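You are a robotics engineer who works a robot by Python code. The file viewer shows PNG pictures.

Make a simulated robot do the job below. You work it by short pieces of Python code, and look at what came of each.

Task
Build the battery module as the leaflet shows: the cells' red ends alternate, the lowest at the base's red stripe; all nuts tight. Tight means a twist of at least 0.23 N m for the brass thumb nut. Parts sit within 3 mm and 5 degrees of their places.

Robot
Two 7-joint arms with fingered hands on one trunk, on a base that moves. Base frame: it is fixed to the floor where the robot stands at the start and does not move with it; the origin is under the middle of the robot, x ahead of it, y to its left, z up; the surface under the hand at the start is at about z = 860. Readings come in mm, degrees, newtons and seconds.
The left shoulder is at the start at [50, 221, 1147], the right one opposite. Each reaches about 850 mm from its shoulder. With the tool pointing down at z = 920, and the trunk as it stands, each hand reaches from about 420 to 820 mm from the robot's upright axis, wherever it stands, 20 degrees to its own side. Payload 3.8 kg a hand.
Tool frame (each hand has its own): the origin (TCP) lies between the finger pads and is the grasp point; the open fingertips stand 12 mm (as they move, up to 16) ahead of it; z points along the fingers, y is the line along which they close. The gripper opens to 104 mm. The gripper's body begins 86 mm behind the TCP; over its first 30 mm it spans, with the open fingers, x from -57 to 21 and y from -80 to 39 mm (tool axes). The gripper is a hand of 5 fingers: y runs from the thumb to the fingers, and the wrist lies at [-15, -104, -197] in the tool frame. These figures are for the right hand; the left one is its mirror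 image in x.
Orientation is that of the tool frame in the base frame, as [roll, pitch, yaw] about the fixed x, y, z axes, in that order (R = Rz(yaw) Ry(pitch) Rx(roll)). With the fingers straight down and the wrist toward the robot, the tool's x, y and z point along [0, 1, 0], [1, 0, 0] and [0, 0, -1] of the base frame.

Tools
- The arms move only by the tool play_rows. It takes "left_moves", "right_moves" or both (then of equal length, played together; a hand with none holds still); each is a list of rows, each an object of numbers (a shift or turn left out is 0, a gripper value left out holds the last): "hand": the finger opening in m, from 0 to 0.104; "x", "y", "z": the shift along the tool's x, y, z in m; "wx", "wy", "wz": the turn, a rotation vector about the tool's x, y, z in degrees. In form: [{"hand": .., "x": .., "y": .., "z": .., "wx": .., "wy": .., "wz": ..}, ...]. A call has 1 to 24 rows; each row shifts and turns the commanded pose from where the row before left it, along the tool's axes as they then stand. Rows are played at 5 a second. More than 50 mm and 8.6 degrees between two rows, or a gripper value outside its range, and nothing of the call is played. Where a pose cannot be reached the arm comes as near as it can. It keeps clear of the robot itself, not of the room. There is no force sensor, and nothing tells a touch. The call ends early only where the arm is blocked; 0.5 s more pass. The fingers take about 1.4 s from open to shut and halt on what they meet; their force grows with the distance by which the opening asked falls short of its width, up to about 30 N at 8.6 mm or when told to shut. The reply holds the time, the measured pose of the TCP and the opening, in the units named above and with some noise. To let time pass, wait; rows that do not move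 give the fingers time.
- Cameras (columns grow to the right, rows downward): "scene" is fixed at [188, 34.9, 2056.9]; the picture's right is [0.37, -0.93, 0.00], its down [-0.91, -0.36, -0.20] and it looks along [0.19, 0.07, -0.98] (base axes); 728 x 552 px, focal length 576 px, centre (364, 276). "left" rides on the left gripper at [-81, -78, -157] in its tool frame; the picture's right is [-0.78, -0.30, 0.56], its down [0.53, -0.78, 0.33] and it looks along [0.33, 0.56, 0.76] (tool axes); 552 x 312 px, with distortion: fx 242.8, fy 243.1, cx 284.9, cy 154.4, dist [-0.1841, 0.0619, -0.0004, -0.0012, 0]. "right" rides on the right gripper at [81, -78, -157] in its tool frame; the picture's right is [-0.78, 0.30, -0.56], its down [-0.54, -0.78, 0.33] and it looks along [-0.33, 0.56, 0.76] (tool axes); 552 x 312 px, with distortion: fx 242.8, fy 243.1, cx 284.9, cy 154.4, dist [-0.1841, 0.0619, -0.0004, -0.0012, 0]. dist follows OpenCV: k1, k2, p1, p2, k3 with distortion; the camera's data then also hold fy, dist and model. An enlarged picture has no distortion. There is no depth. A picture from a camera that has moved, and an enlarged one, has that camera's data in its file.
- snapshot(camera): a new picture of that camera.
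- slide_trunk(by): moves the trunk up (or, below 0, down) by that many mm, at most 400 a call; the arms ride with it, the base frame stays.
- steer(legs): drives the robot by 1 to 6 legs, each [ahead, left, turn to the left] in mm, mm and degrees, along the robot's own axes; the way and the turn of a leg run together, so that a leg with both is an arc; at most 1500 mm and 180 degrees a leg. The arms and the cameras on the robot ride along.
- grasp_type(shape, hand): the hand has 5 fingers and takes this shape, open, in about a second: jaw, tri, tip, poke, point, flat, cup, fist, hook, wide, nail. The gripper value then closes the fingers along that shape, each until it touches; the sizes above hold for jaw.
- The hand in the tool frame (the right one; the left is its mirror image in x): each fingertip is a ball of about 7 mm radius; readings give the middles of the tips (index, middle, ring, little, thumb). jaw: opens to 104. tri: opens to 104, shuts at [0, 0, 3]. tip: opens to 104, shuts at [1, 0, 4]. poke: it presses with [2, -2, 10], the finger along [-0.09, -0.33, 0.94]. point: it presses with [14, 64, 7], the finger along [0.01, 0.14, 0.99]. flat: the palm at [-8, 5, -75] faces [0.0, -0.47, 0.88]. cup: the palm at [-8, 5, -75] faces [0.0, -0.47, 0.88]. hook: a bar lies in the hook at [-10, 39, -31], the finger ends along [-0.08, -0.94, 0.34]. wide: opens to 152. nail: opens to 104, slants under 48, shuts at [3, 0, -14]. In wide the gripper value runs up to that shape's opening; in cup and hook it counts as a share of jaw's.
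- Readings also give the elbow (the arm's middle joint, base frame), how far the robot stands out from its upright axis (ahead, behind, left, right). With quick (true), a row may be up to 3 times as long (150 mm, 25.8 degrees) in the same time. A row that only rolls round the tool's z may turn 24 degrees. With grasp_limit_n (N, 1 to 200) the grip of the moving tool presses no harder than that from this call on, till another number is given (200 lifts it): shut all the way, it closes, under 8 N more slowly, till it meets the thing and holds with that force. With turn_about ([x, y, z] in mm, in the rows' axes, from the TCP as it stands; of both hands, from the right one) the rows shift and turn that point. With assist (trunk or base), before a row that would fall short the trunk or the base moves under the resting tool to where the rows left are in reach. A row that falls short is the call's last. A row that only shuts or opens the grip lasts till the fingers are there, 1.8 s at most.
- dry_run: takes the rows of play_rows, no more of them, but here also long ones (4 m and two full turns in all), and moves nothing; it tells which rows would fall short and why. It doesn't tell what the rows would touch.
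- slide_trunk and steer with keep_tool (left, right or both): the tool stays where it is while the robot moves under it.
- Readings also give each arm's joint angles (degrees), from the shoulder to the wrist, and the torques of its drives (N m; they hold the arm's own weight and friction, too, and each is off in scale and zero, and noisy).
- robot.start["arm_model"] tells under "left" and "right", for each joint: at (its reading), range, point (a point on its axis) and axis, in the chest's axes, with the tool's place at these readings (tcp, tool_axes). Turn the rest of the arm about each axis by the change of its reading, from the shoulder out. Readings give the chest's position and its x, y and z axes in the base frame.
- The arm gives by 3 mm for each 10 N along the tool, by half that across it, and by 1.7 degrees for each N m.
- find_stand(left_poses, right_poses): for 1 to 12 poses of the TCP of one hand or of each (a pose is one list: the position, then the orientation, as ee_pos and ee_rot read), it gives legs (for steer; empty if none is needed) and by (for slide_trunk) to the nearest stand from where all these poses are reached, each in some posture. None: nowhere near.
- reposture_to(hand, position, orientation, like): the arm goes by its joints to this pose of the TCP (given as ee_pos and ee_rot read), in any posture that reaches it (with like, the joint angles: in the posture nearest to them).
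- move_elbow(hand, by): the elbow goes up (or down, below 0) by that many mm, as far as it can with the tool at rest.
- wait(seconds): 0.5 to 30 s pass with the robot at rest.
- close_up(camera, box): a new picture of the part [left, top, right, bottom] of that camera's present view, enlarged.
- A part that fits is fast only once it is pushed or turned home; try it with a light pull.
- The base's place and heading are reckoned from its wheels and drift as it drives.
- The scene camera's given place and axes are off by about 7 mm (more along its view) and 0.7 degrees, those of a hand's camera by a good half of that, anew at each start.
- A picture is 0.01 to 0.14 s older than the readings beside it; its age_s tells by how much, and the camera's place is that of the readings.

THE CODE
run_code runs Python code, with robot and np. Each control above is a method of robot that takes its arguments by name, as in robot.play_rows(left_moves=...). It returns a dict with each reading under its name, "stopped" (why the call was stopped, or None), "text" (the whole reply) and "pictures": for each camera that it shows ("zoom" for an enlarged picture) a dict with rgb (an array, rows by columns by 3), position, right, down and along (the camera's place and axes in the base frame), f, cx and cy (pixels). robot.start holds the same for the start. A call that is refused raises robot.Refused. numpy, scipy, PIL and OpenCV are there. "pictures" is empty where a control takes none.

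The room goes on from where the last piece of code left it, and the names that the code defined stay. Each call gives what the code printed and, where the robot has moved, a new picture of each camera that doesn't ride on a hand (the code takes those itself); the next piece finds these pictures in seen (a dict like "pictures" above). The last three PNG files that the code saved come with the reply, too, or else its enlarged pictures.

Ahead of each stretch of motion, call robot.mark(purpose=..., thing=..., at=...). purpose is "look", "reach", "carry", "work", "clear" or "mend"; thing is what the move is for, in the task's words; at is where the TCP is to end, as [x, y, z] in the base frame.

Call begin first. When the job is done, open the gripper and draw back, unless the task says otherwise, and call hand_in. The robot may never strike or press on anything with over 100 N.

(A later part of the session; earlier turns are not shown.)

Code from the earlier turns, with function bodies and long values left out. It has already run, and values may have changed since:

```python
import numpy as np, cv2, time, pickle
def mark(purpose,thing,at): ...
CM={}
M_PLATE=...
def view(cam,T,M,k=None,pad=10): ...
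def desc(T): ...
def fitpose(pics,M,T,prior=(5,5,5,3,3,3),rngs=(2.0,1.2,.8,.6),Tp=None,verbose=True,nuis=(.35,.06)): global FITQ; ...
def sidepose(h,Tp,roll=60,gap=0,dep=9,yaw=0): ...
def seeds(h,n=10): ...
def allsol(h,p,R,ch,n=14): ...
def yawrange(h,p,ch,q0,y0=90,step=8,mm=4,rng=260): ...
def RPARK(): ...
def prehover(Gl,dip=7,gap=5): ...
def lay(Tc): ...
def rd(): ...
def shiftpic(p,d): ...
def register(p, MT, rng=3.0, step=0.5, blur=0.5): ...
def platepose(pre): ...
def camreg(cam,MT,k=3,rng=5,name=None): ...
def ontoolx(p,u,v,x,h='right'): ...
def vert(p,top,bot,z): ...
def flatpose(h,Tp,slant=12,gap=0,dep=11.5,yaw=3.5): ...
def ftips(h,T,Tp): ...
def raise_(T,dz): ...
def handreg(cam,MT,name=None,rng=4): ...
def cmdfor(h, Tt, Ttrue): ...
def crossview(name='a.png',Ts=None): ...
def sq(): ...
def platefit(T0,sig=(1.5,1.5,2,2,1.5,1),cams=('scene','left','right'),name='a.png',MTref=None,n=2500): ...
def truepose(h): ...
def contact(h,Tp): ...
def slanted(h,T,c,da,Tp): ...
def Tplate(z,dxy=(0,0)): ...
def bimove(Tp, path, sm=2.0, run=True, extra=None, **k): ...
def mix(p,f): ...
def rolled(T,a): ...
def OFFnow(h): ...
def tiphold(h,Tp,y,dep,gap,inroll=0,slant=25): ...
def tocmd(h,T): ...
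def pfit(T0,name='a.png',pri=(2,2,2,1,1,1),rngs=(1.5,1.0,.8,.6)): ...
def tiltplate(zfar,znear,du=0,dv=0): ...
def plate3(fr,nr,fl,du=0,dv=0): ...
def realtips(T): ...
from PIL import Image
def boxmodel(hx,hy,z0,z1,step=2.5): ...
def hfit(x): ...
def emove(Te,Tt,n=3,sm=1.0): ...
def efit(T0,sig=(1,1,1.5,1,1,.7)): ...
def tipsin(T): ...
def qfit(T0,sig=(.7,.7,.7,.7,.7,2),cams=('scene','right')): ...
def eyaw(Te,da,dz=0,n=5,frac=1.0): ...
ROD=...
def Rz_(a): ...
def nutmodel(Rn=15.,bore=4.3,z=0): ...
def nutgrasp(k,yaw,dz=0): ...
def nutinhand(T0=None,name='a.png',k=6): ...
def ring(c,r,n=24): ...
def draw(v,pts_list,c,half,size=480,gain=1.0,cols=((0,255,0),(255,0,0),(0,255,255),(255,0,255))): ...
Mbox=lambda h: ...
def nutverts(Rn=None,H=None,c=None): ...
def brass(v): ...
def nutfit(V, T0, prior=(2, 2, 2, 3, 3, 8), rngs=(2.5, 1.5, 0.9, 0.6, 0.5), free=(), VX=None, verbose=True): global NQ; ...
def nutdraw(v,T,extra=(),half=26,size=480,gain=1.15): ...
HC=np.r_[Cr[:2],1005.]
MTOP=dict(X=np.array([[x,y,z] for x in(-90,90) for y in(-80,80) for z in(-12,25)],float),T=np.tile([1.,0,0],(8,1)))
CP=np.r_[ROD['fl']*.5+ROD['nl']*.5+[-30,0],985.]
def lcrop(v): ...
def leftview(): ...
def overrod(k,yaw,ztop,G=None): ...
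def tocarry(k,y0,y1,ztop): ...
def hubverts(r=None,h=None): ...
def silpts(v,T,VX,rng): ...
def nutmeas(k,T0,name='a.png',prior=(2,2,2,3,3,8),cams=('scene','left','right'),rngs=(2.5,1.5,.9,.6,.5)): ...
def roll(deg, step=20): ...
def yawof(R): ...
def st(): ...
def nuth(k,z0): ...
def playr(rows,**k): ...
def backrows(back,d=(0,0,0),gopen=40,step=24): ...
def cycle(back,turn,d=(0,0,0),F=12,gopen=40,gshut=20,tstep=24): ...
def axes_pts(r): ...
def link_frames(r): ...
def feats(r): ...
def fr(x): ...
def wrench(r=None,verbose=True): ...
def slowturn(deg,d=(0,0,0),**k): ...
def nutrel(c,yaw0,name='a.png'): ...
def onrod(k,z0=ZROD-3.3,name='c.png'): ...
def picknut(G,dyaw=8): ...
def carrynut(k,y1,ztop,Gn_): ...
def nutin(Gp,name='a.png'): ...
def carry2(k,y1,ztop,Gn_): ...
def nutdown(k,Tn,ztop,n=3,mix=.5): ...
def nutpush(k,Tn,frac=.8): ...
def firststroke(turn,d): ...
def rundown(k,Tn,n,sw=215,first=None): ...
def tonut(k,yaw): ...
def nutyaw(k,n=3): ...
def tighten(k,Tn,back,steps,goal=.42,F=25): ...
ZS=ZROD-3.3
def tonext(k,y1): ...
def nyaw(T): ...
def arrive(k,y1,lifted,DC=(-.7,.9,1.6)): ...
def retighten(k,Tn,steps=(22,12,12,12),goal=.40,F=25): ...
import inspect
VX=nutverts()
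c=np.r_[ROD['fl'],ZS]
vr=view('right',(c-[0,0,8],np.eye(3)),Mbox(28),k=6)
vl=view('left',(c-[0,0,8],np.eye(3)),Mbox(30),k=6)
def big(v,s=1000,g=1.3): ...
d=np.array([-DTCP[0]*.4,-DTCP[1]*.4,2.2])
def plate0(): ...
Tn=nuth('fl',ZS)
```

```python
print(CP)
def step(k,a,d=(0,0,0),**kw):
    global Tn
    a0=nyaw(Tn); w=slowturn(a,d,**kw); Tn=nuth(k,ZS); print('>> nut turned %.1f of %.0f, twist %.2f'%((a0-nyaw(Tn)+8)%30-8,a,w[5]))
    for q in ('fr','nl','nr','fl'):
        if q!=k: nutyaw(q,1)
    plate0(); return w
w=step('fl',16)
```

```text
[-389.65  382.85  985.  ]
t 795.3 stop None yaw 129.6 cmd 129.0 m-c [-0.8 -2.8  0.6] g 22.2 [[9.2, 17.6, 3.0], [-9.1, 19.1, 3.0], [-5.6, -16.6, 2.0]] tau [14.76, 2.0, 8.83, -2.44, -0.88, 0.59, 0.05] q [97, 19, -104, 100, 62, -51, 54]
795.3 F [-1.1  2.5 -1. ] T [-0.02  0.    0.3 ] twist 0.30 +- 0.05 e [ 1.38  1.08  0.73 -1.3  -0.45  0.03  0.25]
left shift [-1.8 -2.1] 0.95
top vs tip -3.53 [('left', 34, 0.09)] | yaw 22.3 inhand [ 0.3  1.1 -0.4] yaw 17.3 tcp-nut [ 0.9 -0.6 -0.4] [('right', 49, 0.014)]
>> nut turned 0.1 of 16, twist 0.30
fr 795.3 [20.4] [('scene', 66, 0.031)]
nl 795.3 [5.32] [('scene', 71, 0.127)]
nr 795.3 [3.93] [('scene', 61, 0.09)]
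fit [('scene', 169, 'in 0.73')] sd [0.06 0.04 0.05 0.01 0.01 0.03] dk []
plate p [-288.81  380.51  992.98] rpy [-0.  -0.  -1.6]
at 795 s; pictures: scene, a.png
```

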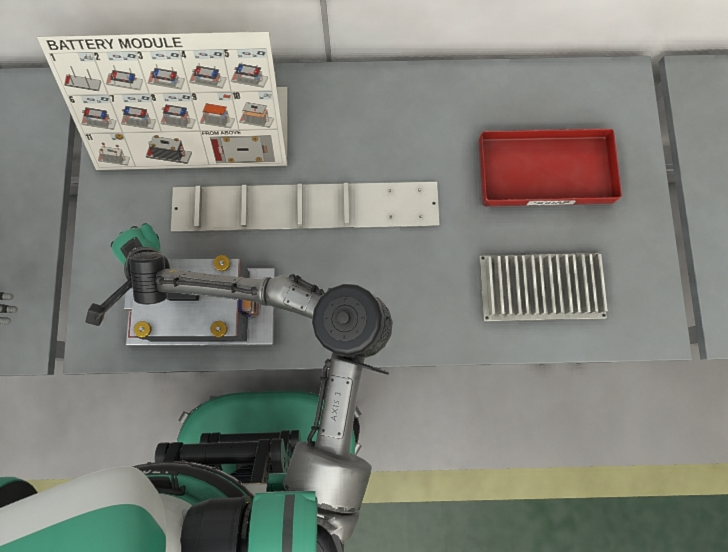

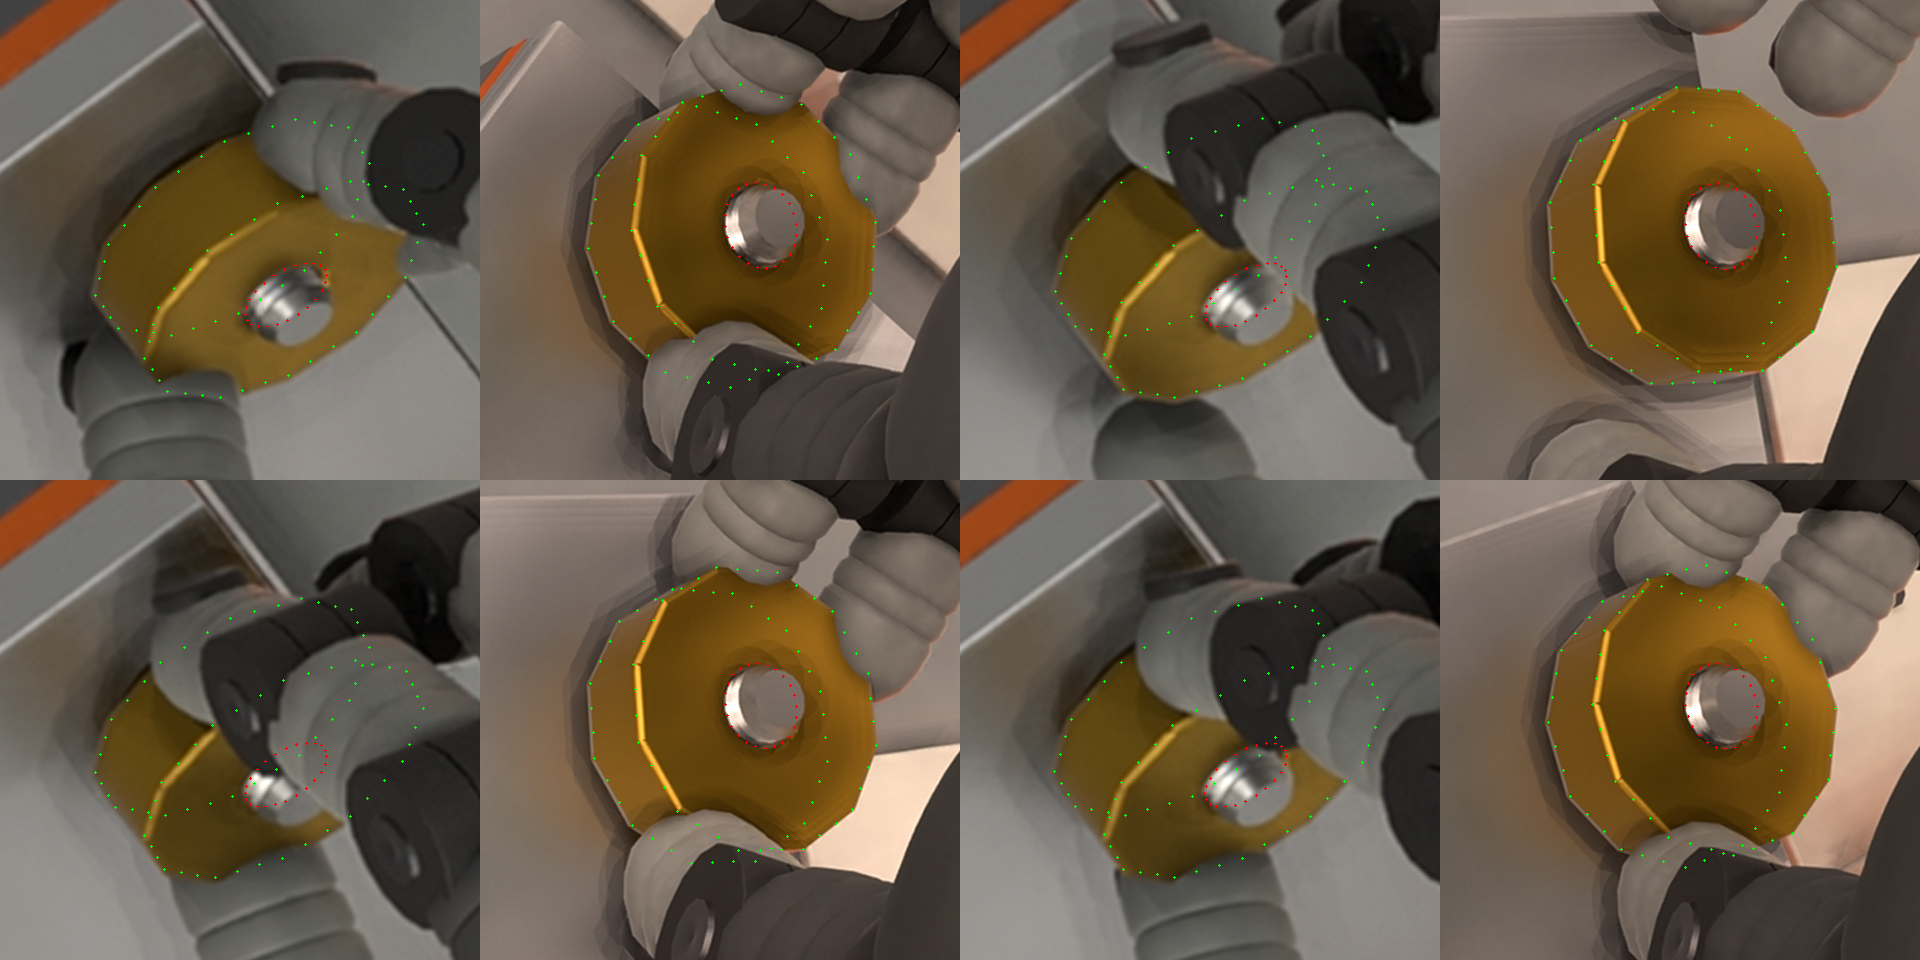

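```python
w=step('fl',6)
```

```text
t 796.0 stop None yaw 124.1 cmd 123.0 m-c [-1.9 -4.1  0.5] g 22.8 [[8.6, 16.0, 2.9], [-9.1, 19.1, 3.0], [0.3, -17.1, 2.3]] tau [15.03, 2.77, 8.55, -3.68, -1.02, -0.09, -0.04] q [98, 18, -105, 100, 60, -54, 62]
796.0 F [-3.3  1.8 -2. ] T [0.05 0.02 0.31] twist 0.31 +- 0.05 e [ 1.71  1.76  0.54 -2.43 -0.53 -0.56  0.16]
left shift [ 0.4 -2.9] 0.96
top vs tip -3.40 [('left', 34, 0.095)] | yaw 22.1 inhand [-1.4  0.5 -0.2] yaw 11.9 tcp-nut [-0.9 -1.2 -0.2] [('right', 42, 0.008)]
>> nut turned 0.2 of 6, twist 0.31
fr 796.0 [20.31] [('scene', 65, 0.033)]
nl 796.0 [5.26] [('scene', 71, 0.123)]
nr 796.0 [3.93] [('scene', 61, 0.089)]
fit [('scene', 167, 'in 0.72')] sd [0.05 0.04 0.05 0.01 0.01 0.03] dk []
plate p [-288.82  380.5   992.98] rpy [-0.   -0.   -1.59]
at 796 s; pictures: scene, a.png
```

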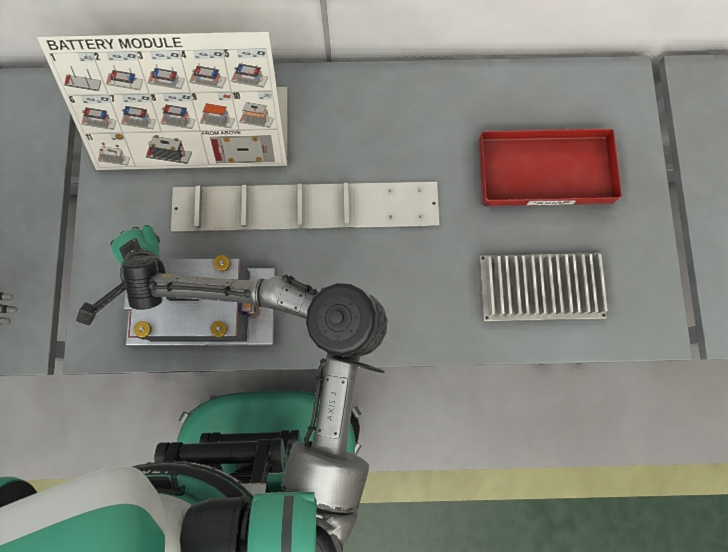

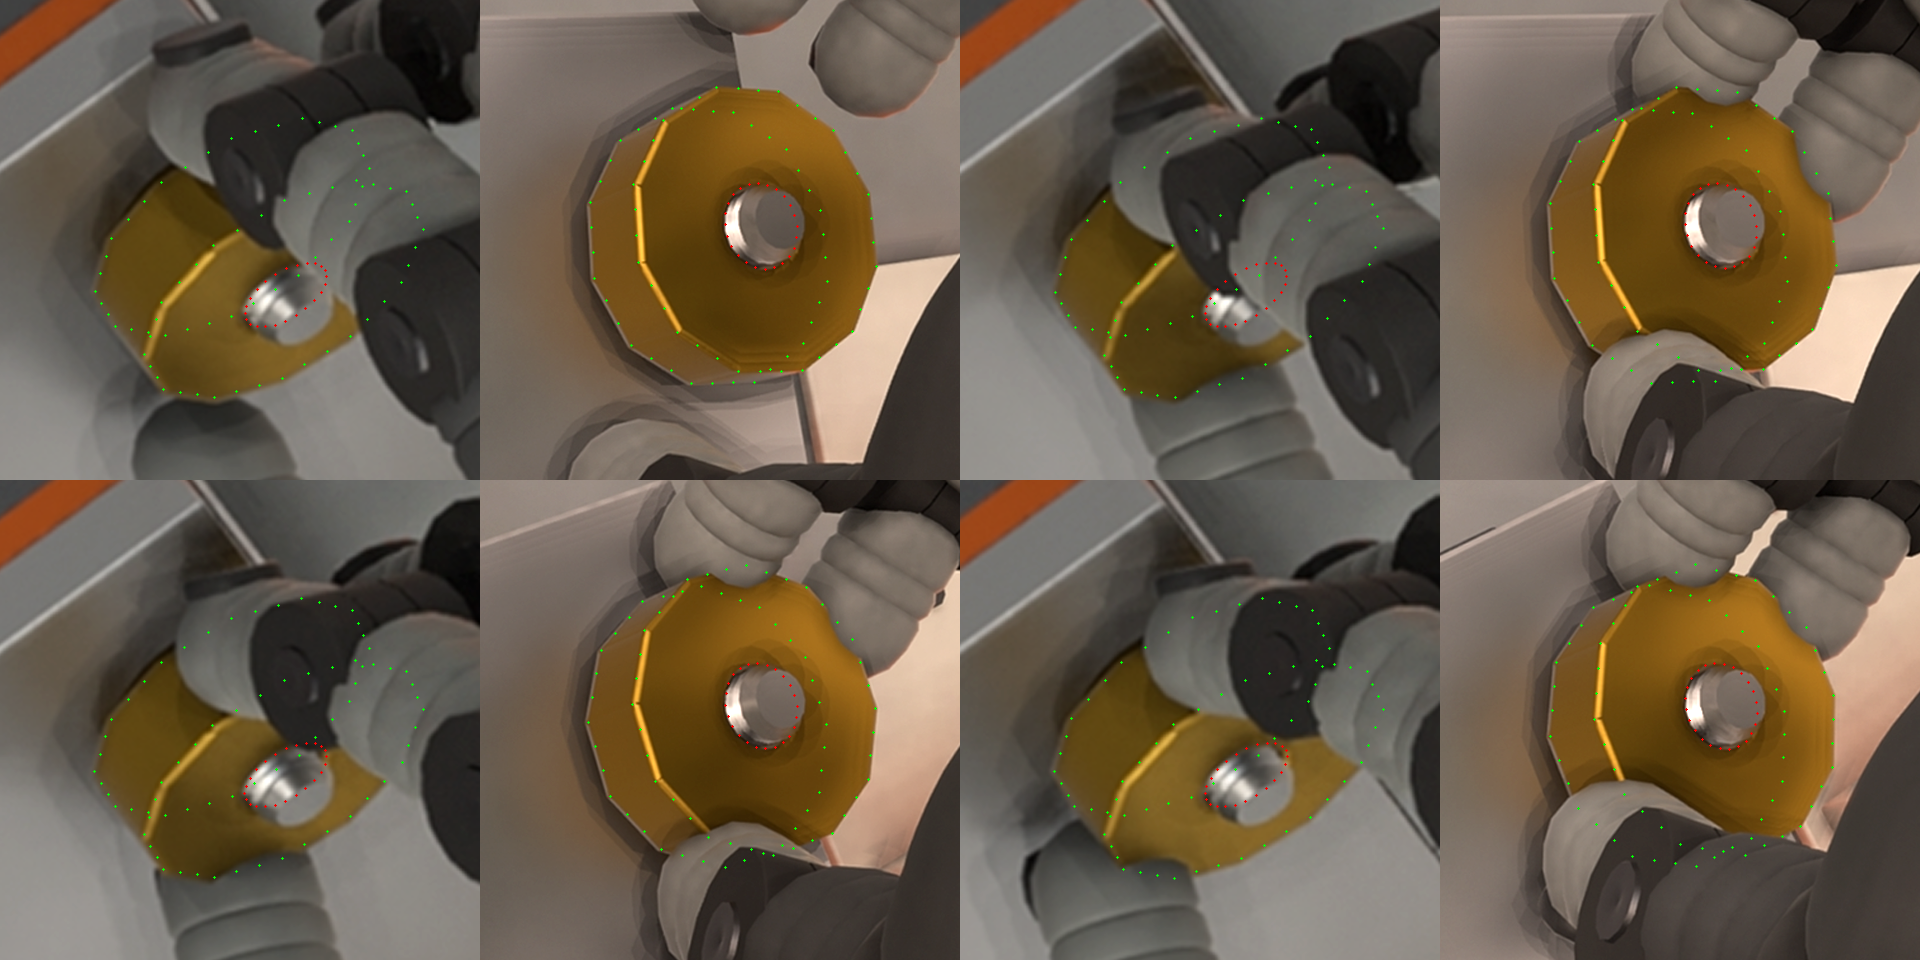

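```python
print(CM['right'][0], DTCP, ZS)
mark('clear','brass thumb nut',CM['right'][0]); playr([{'hand':.042}])
Tn=arrive('nr',150,False,DC=(-.7,.9,1.0)); w=wrench()
for q in ('fr','nl','fl'): nutyaw(q,1)
plate0();
```

```text
[-357.63  443.8  1007.28] [-0.92 -1.22 -0.22] 1007.1079343455314
t 798.2 stop None yaw 123.1 cmd 123.0 m-c [-0.9 -2.   2. ] g 40.9 [[9.1, 27.9, 3.3], [-8.9, 28.2, 3.4], [1.5, -29.1, 3.4]] tau [13.45, 1.45, 8.05, -1.25, -0.4, 0.42, -0.22] q [98, 18, -105, 100, 60, -55, 63]
[[-358, 444, 1012], [-358, 444, 1023], [-355, 441, 1032], [-341, 428, 1037], [-314, 404, 1037], [-287, 379, 1037], [-260, 353, 1037], [-234, 329, 1037], [-222, 319, 1030], [-220, 317, 1022], [-220, 317, 1015], [-220, 317, 1008], [-220, 317, 1005]]
right rows 13 t 801.2 at [-221.8  314.2 1006. ] err [-1.46 -2.54  1.03] [-0.09  0.09  0.01] m-c [-1.5 -2.5  1. ] g 41.8 q [100, 55, -110, 135, 66, -43, 28]
t 801.2 stop None yaw 150.0 cmd 150.0 m-c [-1.5 -2.5  1. ] g 41.8 [[9.1, 27.9, 3.3], [-8.8, 29.1, 3.9], [0.3, -29.3, 3.2]] tau [8.53, 0.58, 5.99, -0.01, -0.09, 0.47, -0.27] q [100, 55, -110, 135, 66, -43, 28]
left shift [ 0.9 -3.9] 0.92
top vs tip -3.30 [('left', 14, 0.172)] | yaw 5.4 inhand [ 0.3 -0.2 -1.7] yaw 24.6 tcp-nut [-0.   0.4 -1.7] [('right', 63, 0.035)]
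801.2 F [-0.2 -1.5  1. ] T [-0.    0.02 -0.05] twist -0.05 +- 0.05 e [-0.39  0.41 -0.77 -0.04  0.11 -0.33 -0.07]
fr 801.2 [20.39] [('scene', 65, 0.032)]
nl 801.2 [5.32] [('scene', 71, 0.129)]
fl 801.2 [21.78] [('scene', 77, 0.098)]
fit [('scene', 195, 'in 0.69')] sd [0.06 0.04 0.05 0.01 0.01 0.04] dk []
plate p [-288.44  380.4   992.98] rpy [-0.   -0.   -1.51]
at 801 s; pictures: scene, a.png
```

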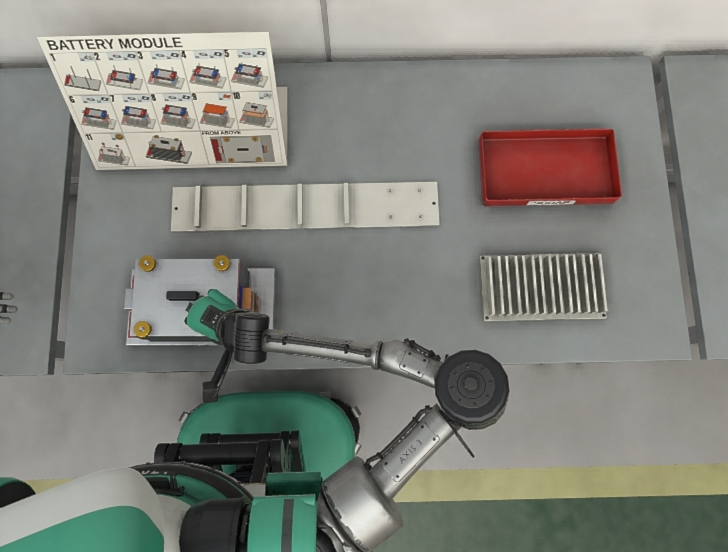

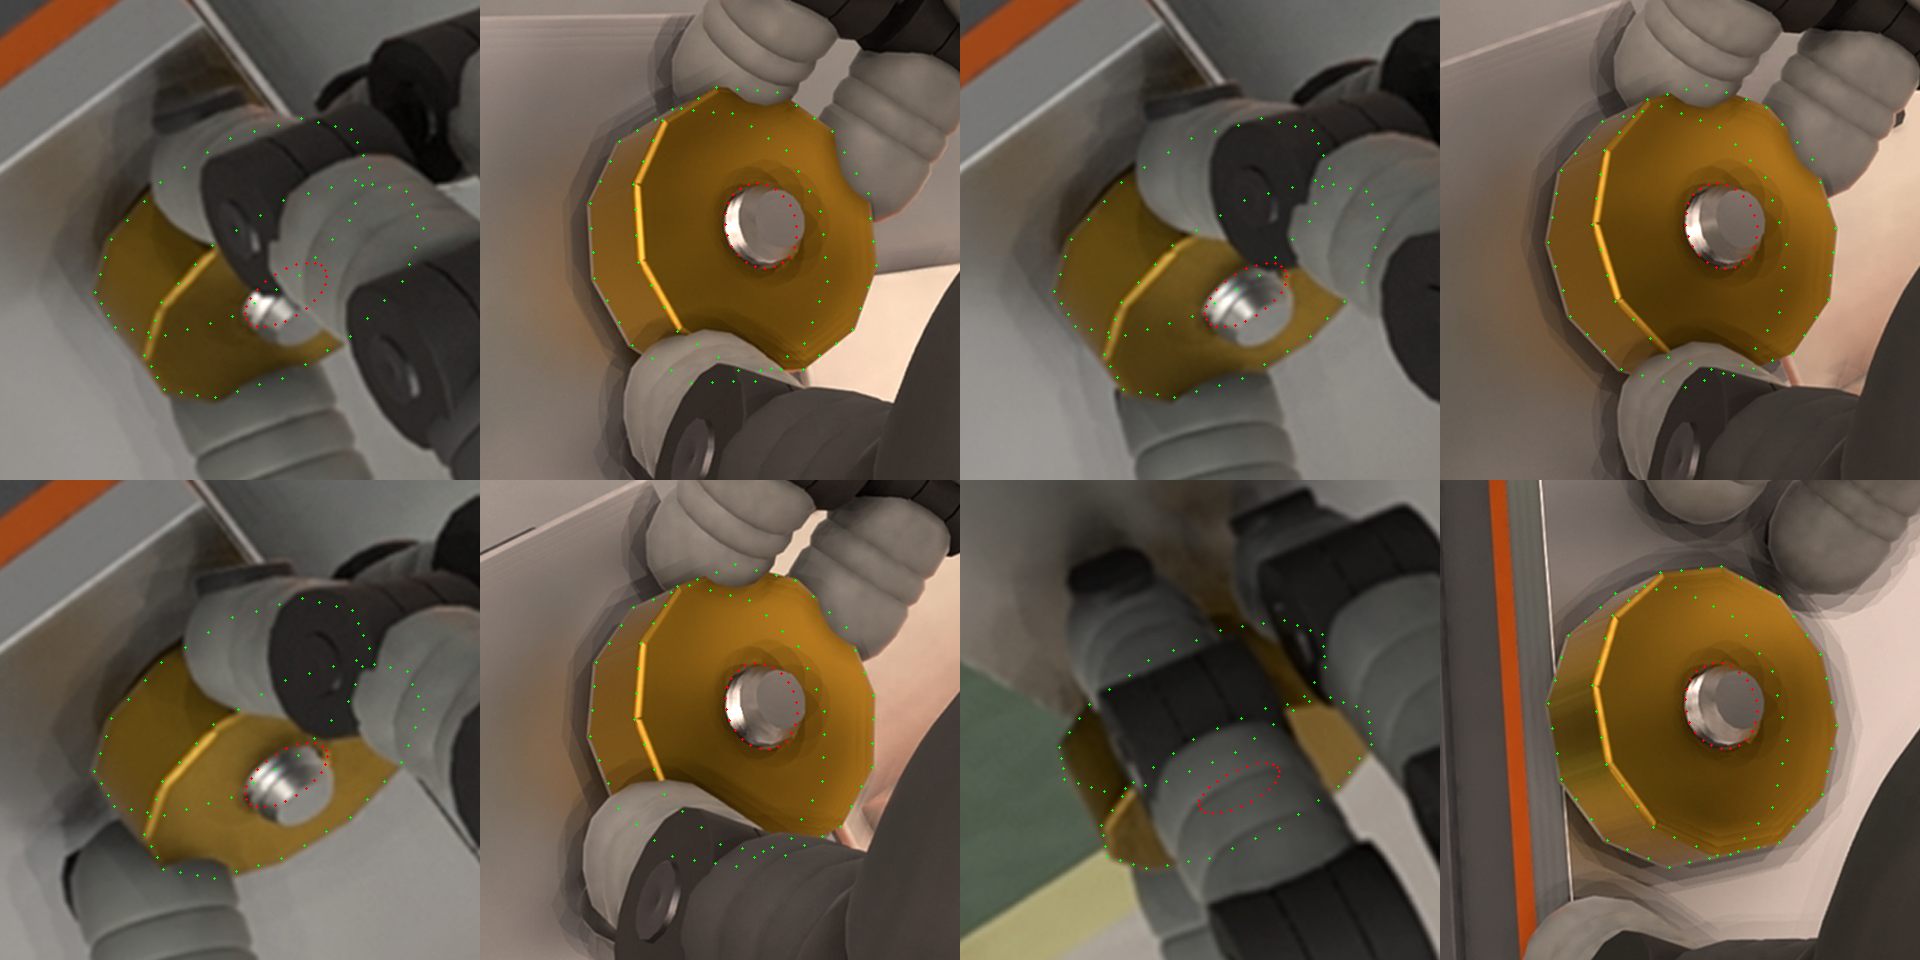

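```python
def grip(k,want=(.8,0,-.2)):
    global Tn
    g=-CM['right'][1].T@DTCP; e=np.clip((g-np.array(want))*[.6,.6,1.],-2,2); print('in hand',g.round(1),'shift',e.round(1))
    mark('work','brass thumb nut',CM['right'][0])
    playr([{'x':e[0]/1000,'y':e[1]/1000,'z':e[2]/1000,'hand':.034},{'hand':.016}],grasp_limit_n=25); w=wrench(); Tn=nuth(k,ZS)
grip('nr'); w=step('nr',16)
```

```text
in hand [ 0.3 -0.2 -1.7] shift [-0.3 -0.1 -1.5]
t 802.6 stop None yaw 149.9 cmd 150.0 m-c [-1.4 -3.  -0.2] g 18.7 [[9.2, 15.6, 4.6], [-9.1, 15.4, 2.8], [-0.2, -16.7, 2.4]] tau [9.74, 0.67, 7.18, 0.06, -0.3, 0.97, -0.24] q [100, 55, -110, 135, 66, -43, 29]
802.6 F [-0.3 -0.1 -1.4] T [-0.02  0.   -0.06] twist -0.06 +- 0.05 e [ 0.84  0.51  0.43  0.04 -0.1   0.17 -0.04]
left shift [ 0.8 -3.8] 0.92
top vs tip -3.48 [('left', 8, 0.096)] | yaw 5.0 inhand [ 0.1  0.3 -1.1] yaw 24.9 tcp-nut [ 0.3 -0.1 -1.1] [('right', 42, 0.016)]
t 803.4 stop None yaw 134.5 cmd 134.0 m-c [-3.  -4.2  0.6] g 18.9 [[8.9, 14.4, 4.0], [-8.6, 17.4, 4.2], [-4.0, -17.5, 1.9]] tau [9.86, 1.93, 7.46, -1.61, -1.0, -0.38, -0.21] q [97, 54, -108, 139, 52, -52, 53]
803.4 F [-4.7 -1.3 -3. ] T [ 0.02 -0.02  0.21] twist 0.21 +- 0.05 e [ 1.16  1.52  0.92 -1.84 -0.57 -0.96 -0.01]
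left shift [ 0.3 -1.5] 0.94
top vs tip -3.83 [('left', 7, 0.183)] | yaw 4.6 inhand [-1.8 -0.4 -0.5] yaw 9.9 tcp-nut [-1.6 -0.9 -0.5] [('right', 46, 0.02)]
>> nut turned 0.4 of 16, twist 0.21
fr 803.4 [20.44] [('scene', 67, 0.032)]
nl 803.4 [5.11] [('scene', 70, 0.13)]
fl 803.4 [22.02] [('scene', 78, 0.095)]
fit [('scene', 198, 'in 0.74')] sd [0.07 0.04 0.05 0.01 0.01 0.04] dk []
plate p [-288.53  380.41  992.97] rpy [-0.   -0.   -1.49]
at 803 s; pictures: scene, a.png
```

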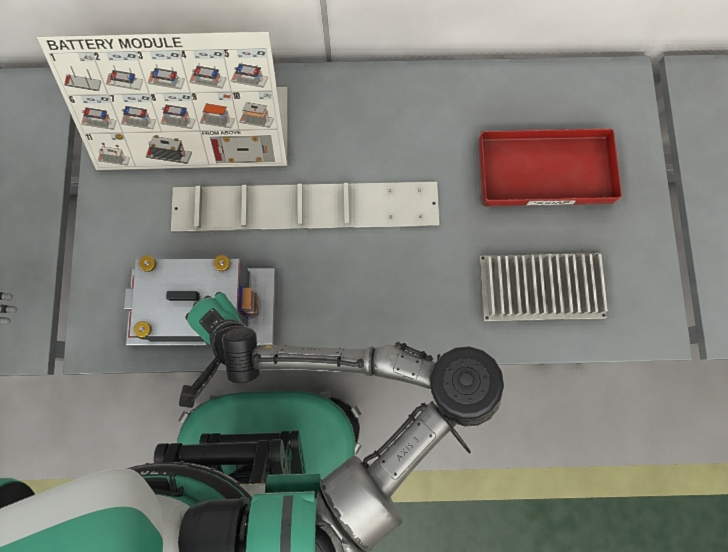

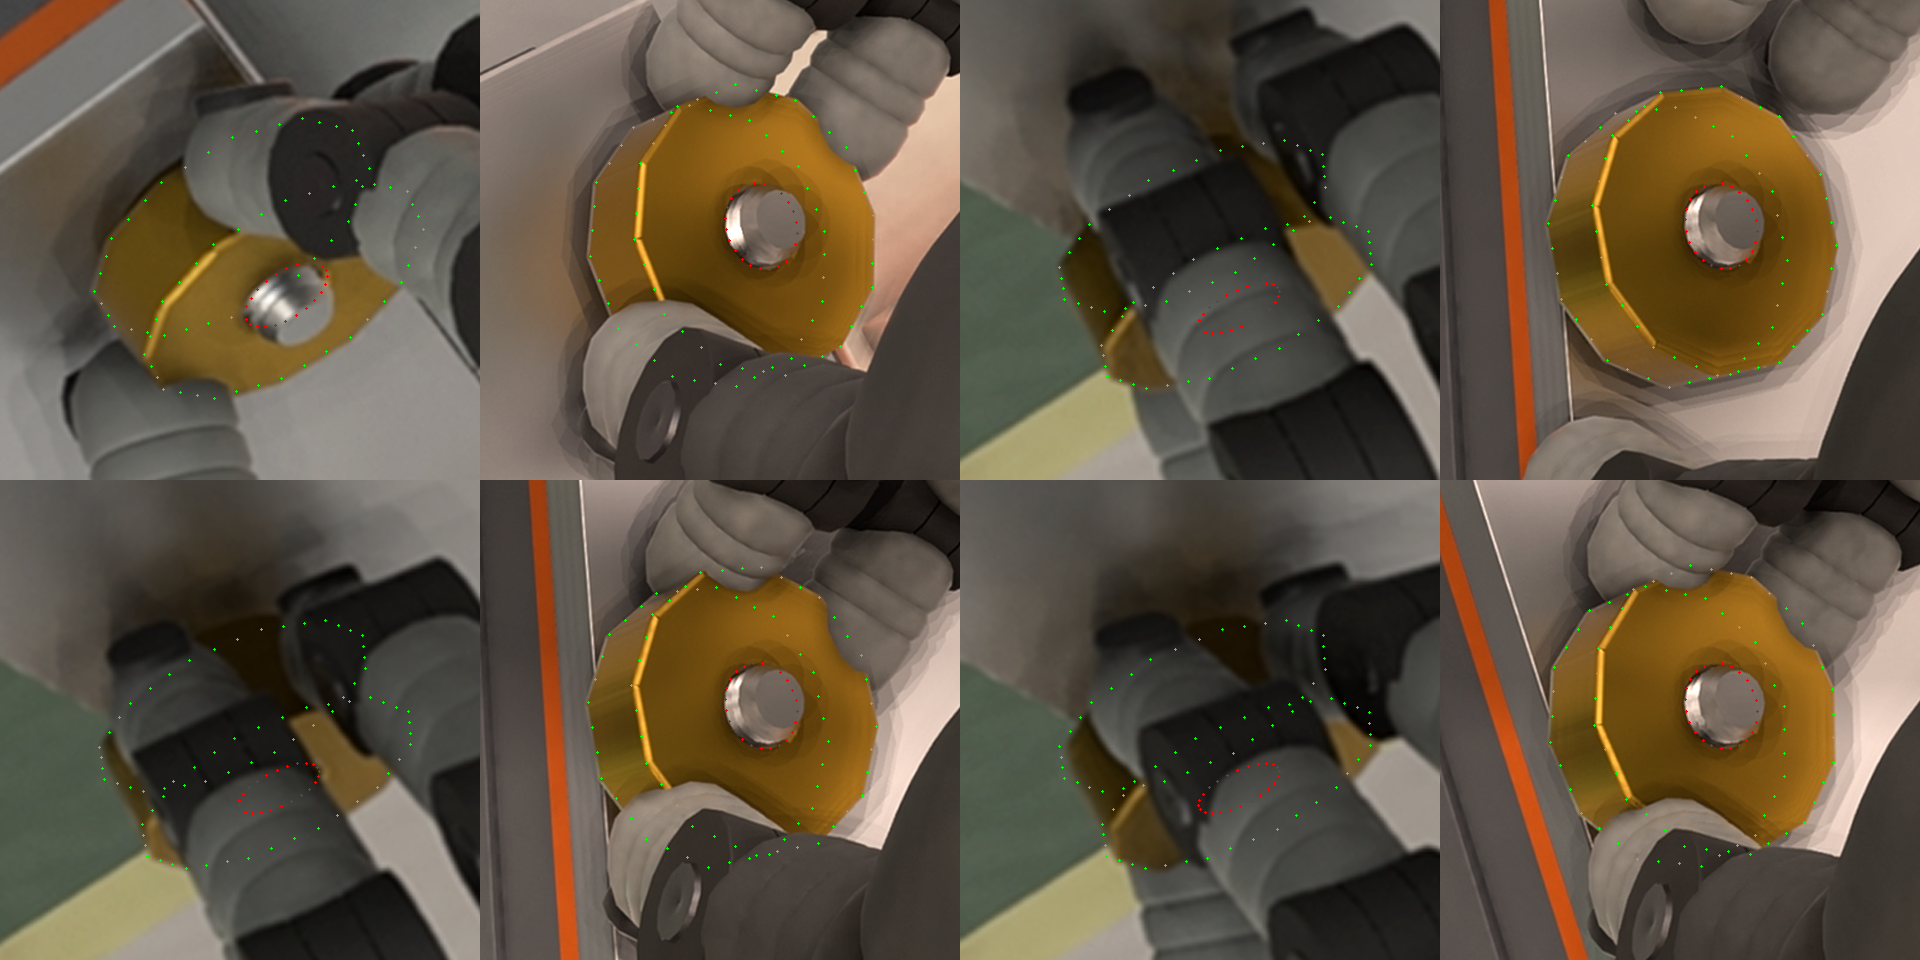

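```python
w=step('nr',8.4)
```

```text
t 804.0 stop None yaw 125.9 cmd 125.6 m-c [-0.2 -0.9  0.6] g 17.9 [[8.9, 14.4, 4.0], [-8.7, 14.1, 2.8], [-1.0, -15.8, 1.8]] tau [9.07, 0.43, 6.7, -0.35, -0.5, 0.03, -0.17] q [98, 52, -108, 140, 48, -59, 66]
804.0 F [-1.4 -1.2 -1.5] T [0.04 0.   0.12] twist 0.12 +- 0.05 e [ 0.34  0.08  0.27 -0.5   0.04 -0.4   0.03]
left shift [ 0.2 -2.6] 0.93
top vs tip -3.08 [('left', 9, 0.191)] | yaw 4.3 inhand [ 2.2 -0.4 -0.5] yaw 1.5 tcp-nut [ 1.5  1.6 -0.5] [('right', 44, 0.014)]
>> nut turned 0.2 of 8, twist 0.12
fr 804.0 [20.37] [('scene', 66, 0.046)]
nl 804.0 [5.47] [('scene', 71, 0.134)]
fl 804.0 [21.86] [('scene', 78, 0.101)]
fit [('scene', 196, 'in 0.69')] sd [0.05 0.04 0.05 0.01 0.01 0.04] dk []
plate p [-288.48  380.42  992.97] rpy [-0.   -0.   -1.46]
at 804 s; pictures: scene, a.png
```

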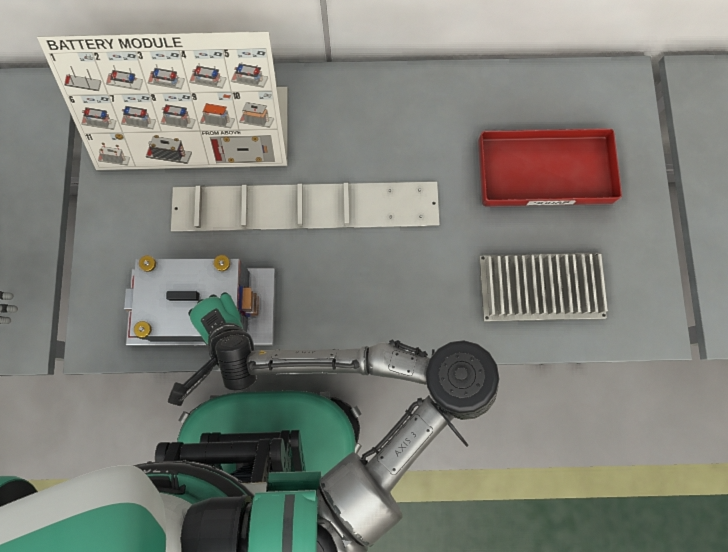

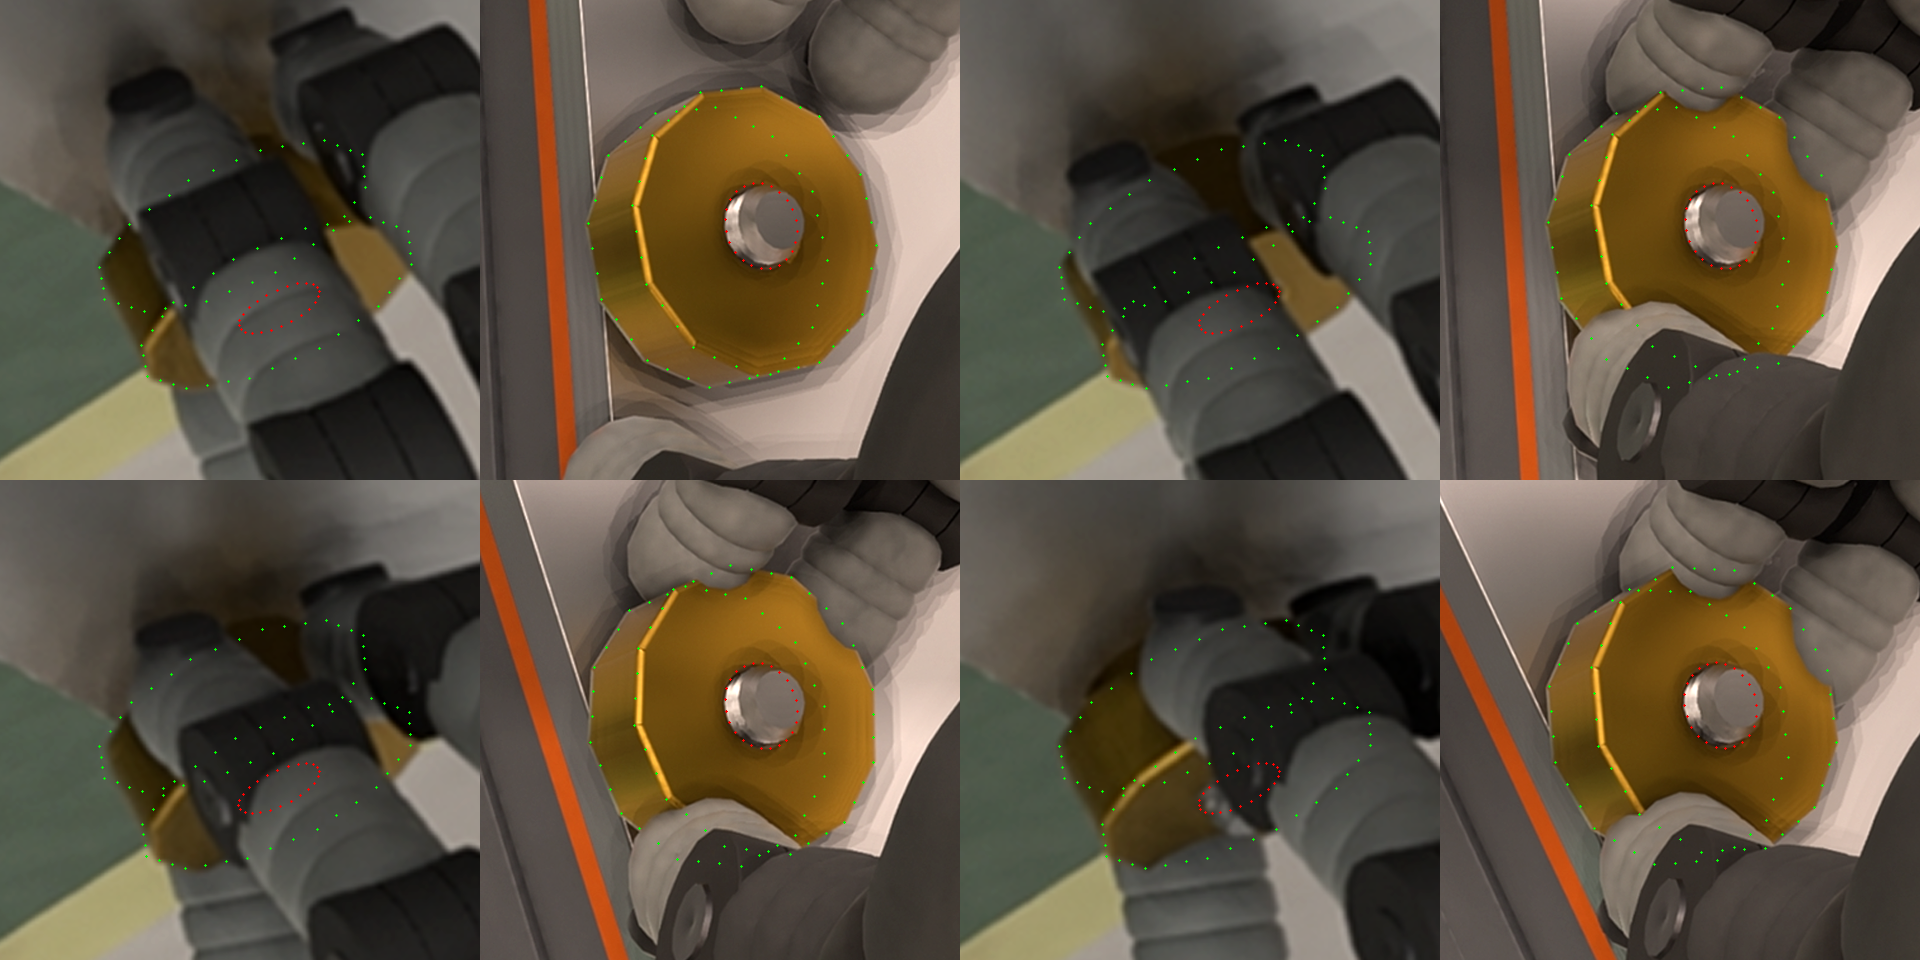

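```python
w=step('nr',8.4)
```

```text
t 804.7 stop None yaw 117.3 cmd 117.2 m-c [-0.6 -1.2  0.7] g 17.2 [[8.9, 14.4, 4.0], [-7.4, 14.8, 3.2], [-3.7, -17.3, 1.9]] tau [9.16, -0.15, 6.62, 0.74, -0.27, 0.32, -0.06] q [96, 49, -106, 141, 45, -67, 76]
804.7 F [ 0.7 -2.  -1.9] T [0.04 0.   0.16] twist 0.16 +- 0.05 e [ 0.28 -0.59  0.26  0.58  0.36  0.03  0.14]
left shift [-0.5 -2. ] 0.94
top vs tip -5.05 [('left', 7, 0.352)] | yaw 4.3 inhand [ 1.6 -0.7 -0.4] yaw 23.0 tcp-nut [ 1.1  1.3 -0.4] [('right', 46, 0.012)]
>> nut turned 0.0 of 8, twist 0.16
fr 804.7 [20.4] [('scene', 66, 0.039)]
nl 804.7 [5.36] [('scene', 70, 0.128)]
fl 804.7 [22.36] [('scene', 76, 0.107)]
fit [('scene', 194, 'in 0.75')] sd [0.05 0.04 0.05 0.01 0.01 0.04] dk []
plate p [-288.46  380.42  992.98] rpy [-0.   -0.   -1.52]
at 805 s; pictures: scene, a.png
```

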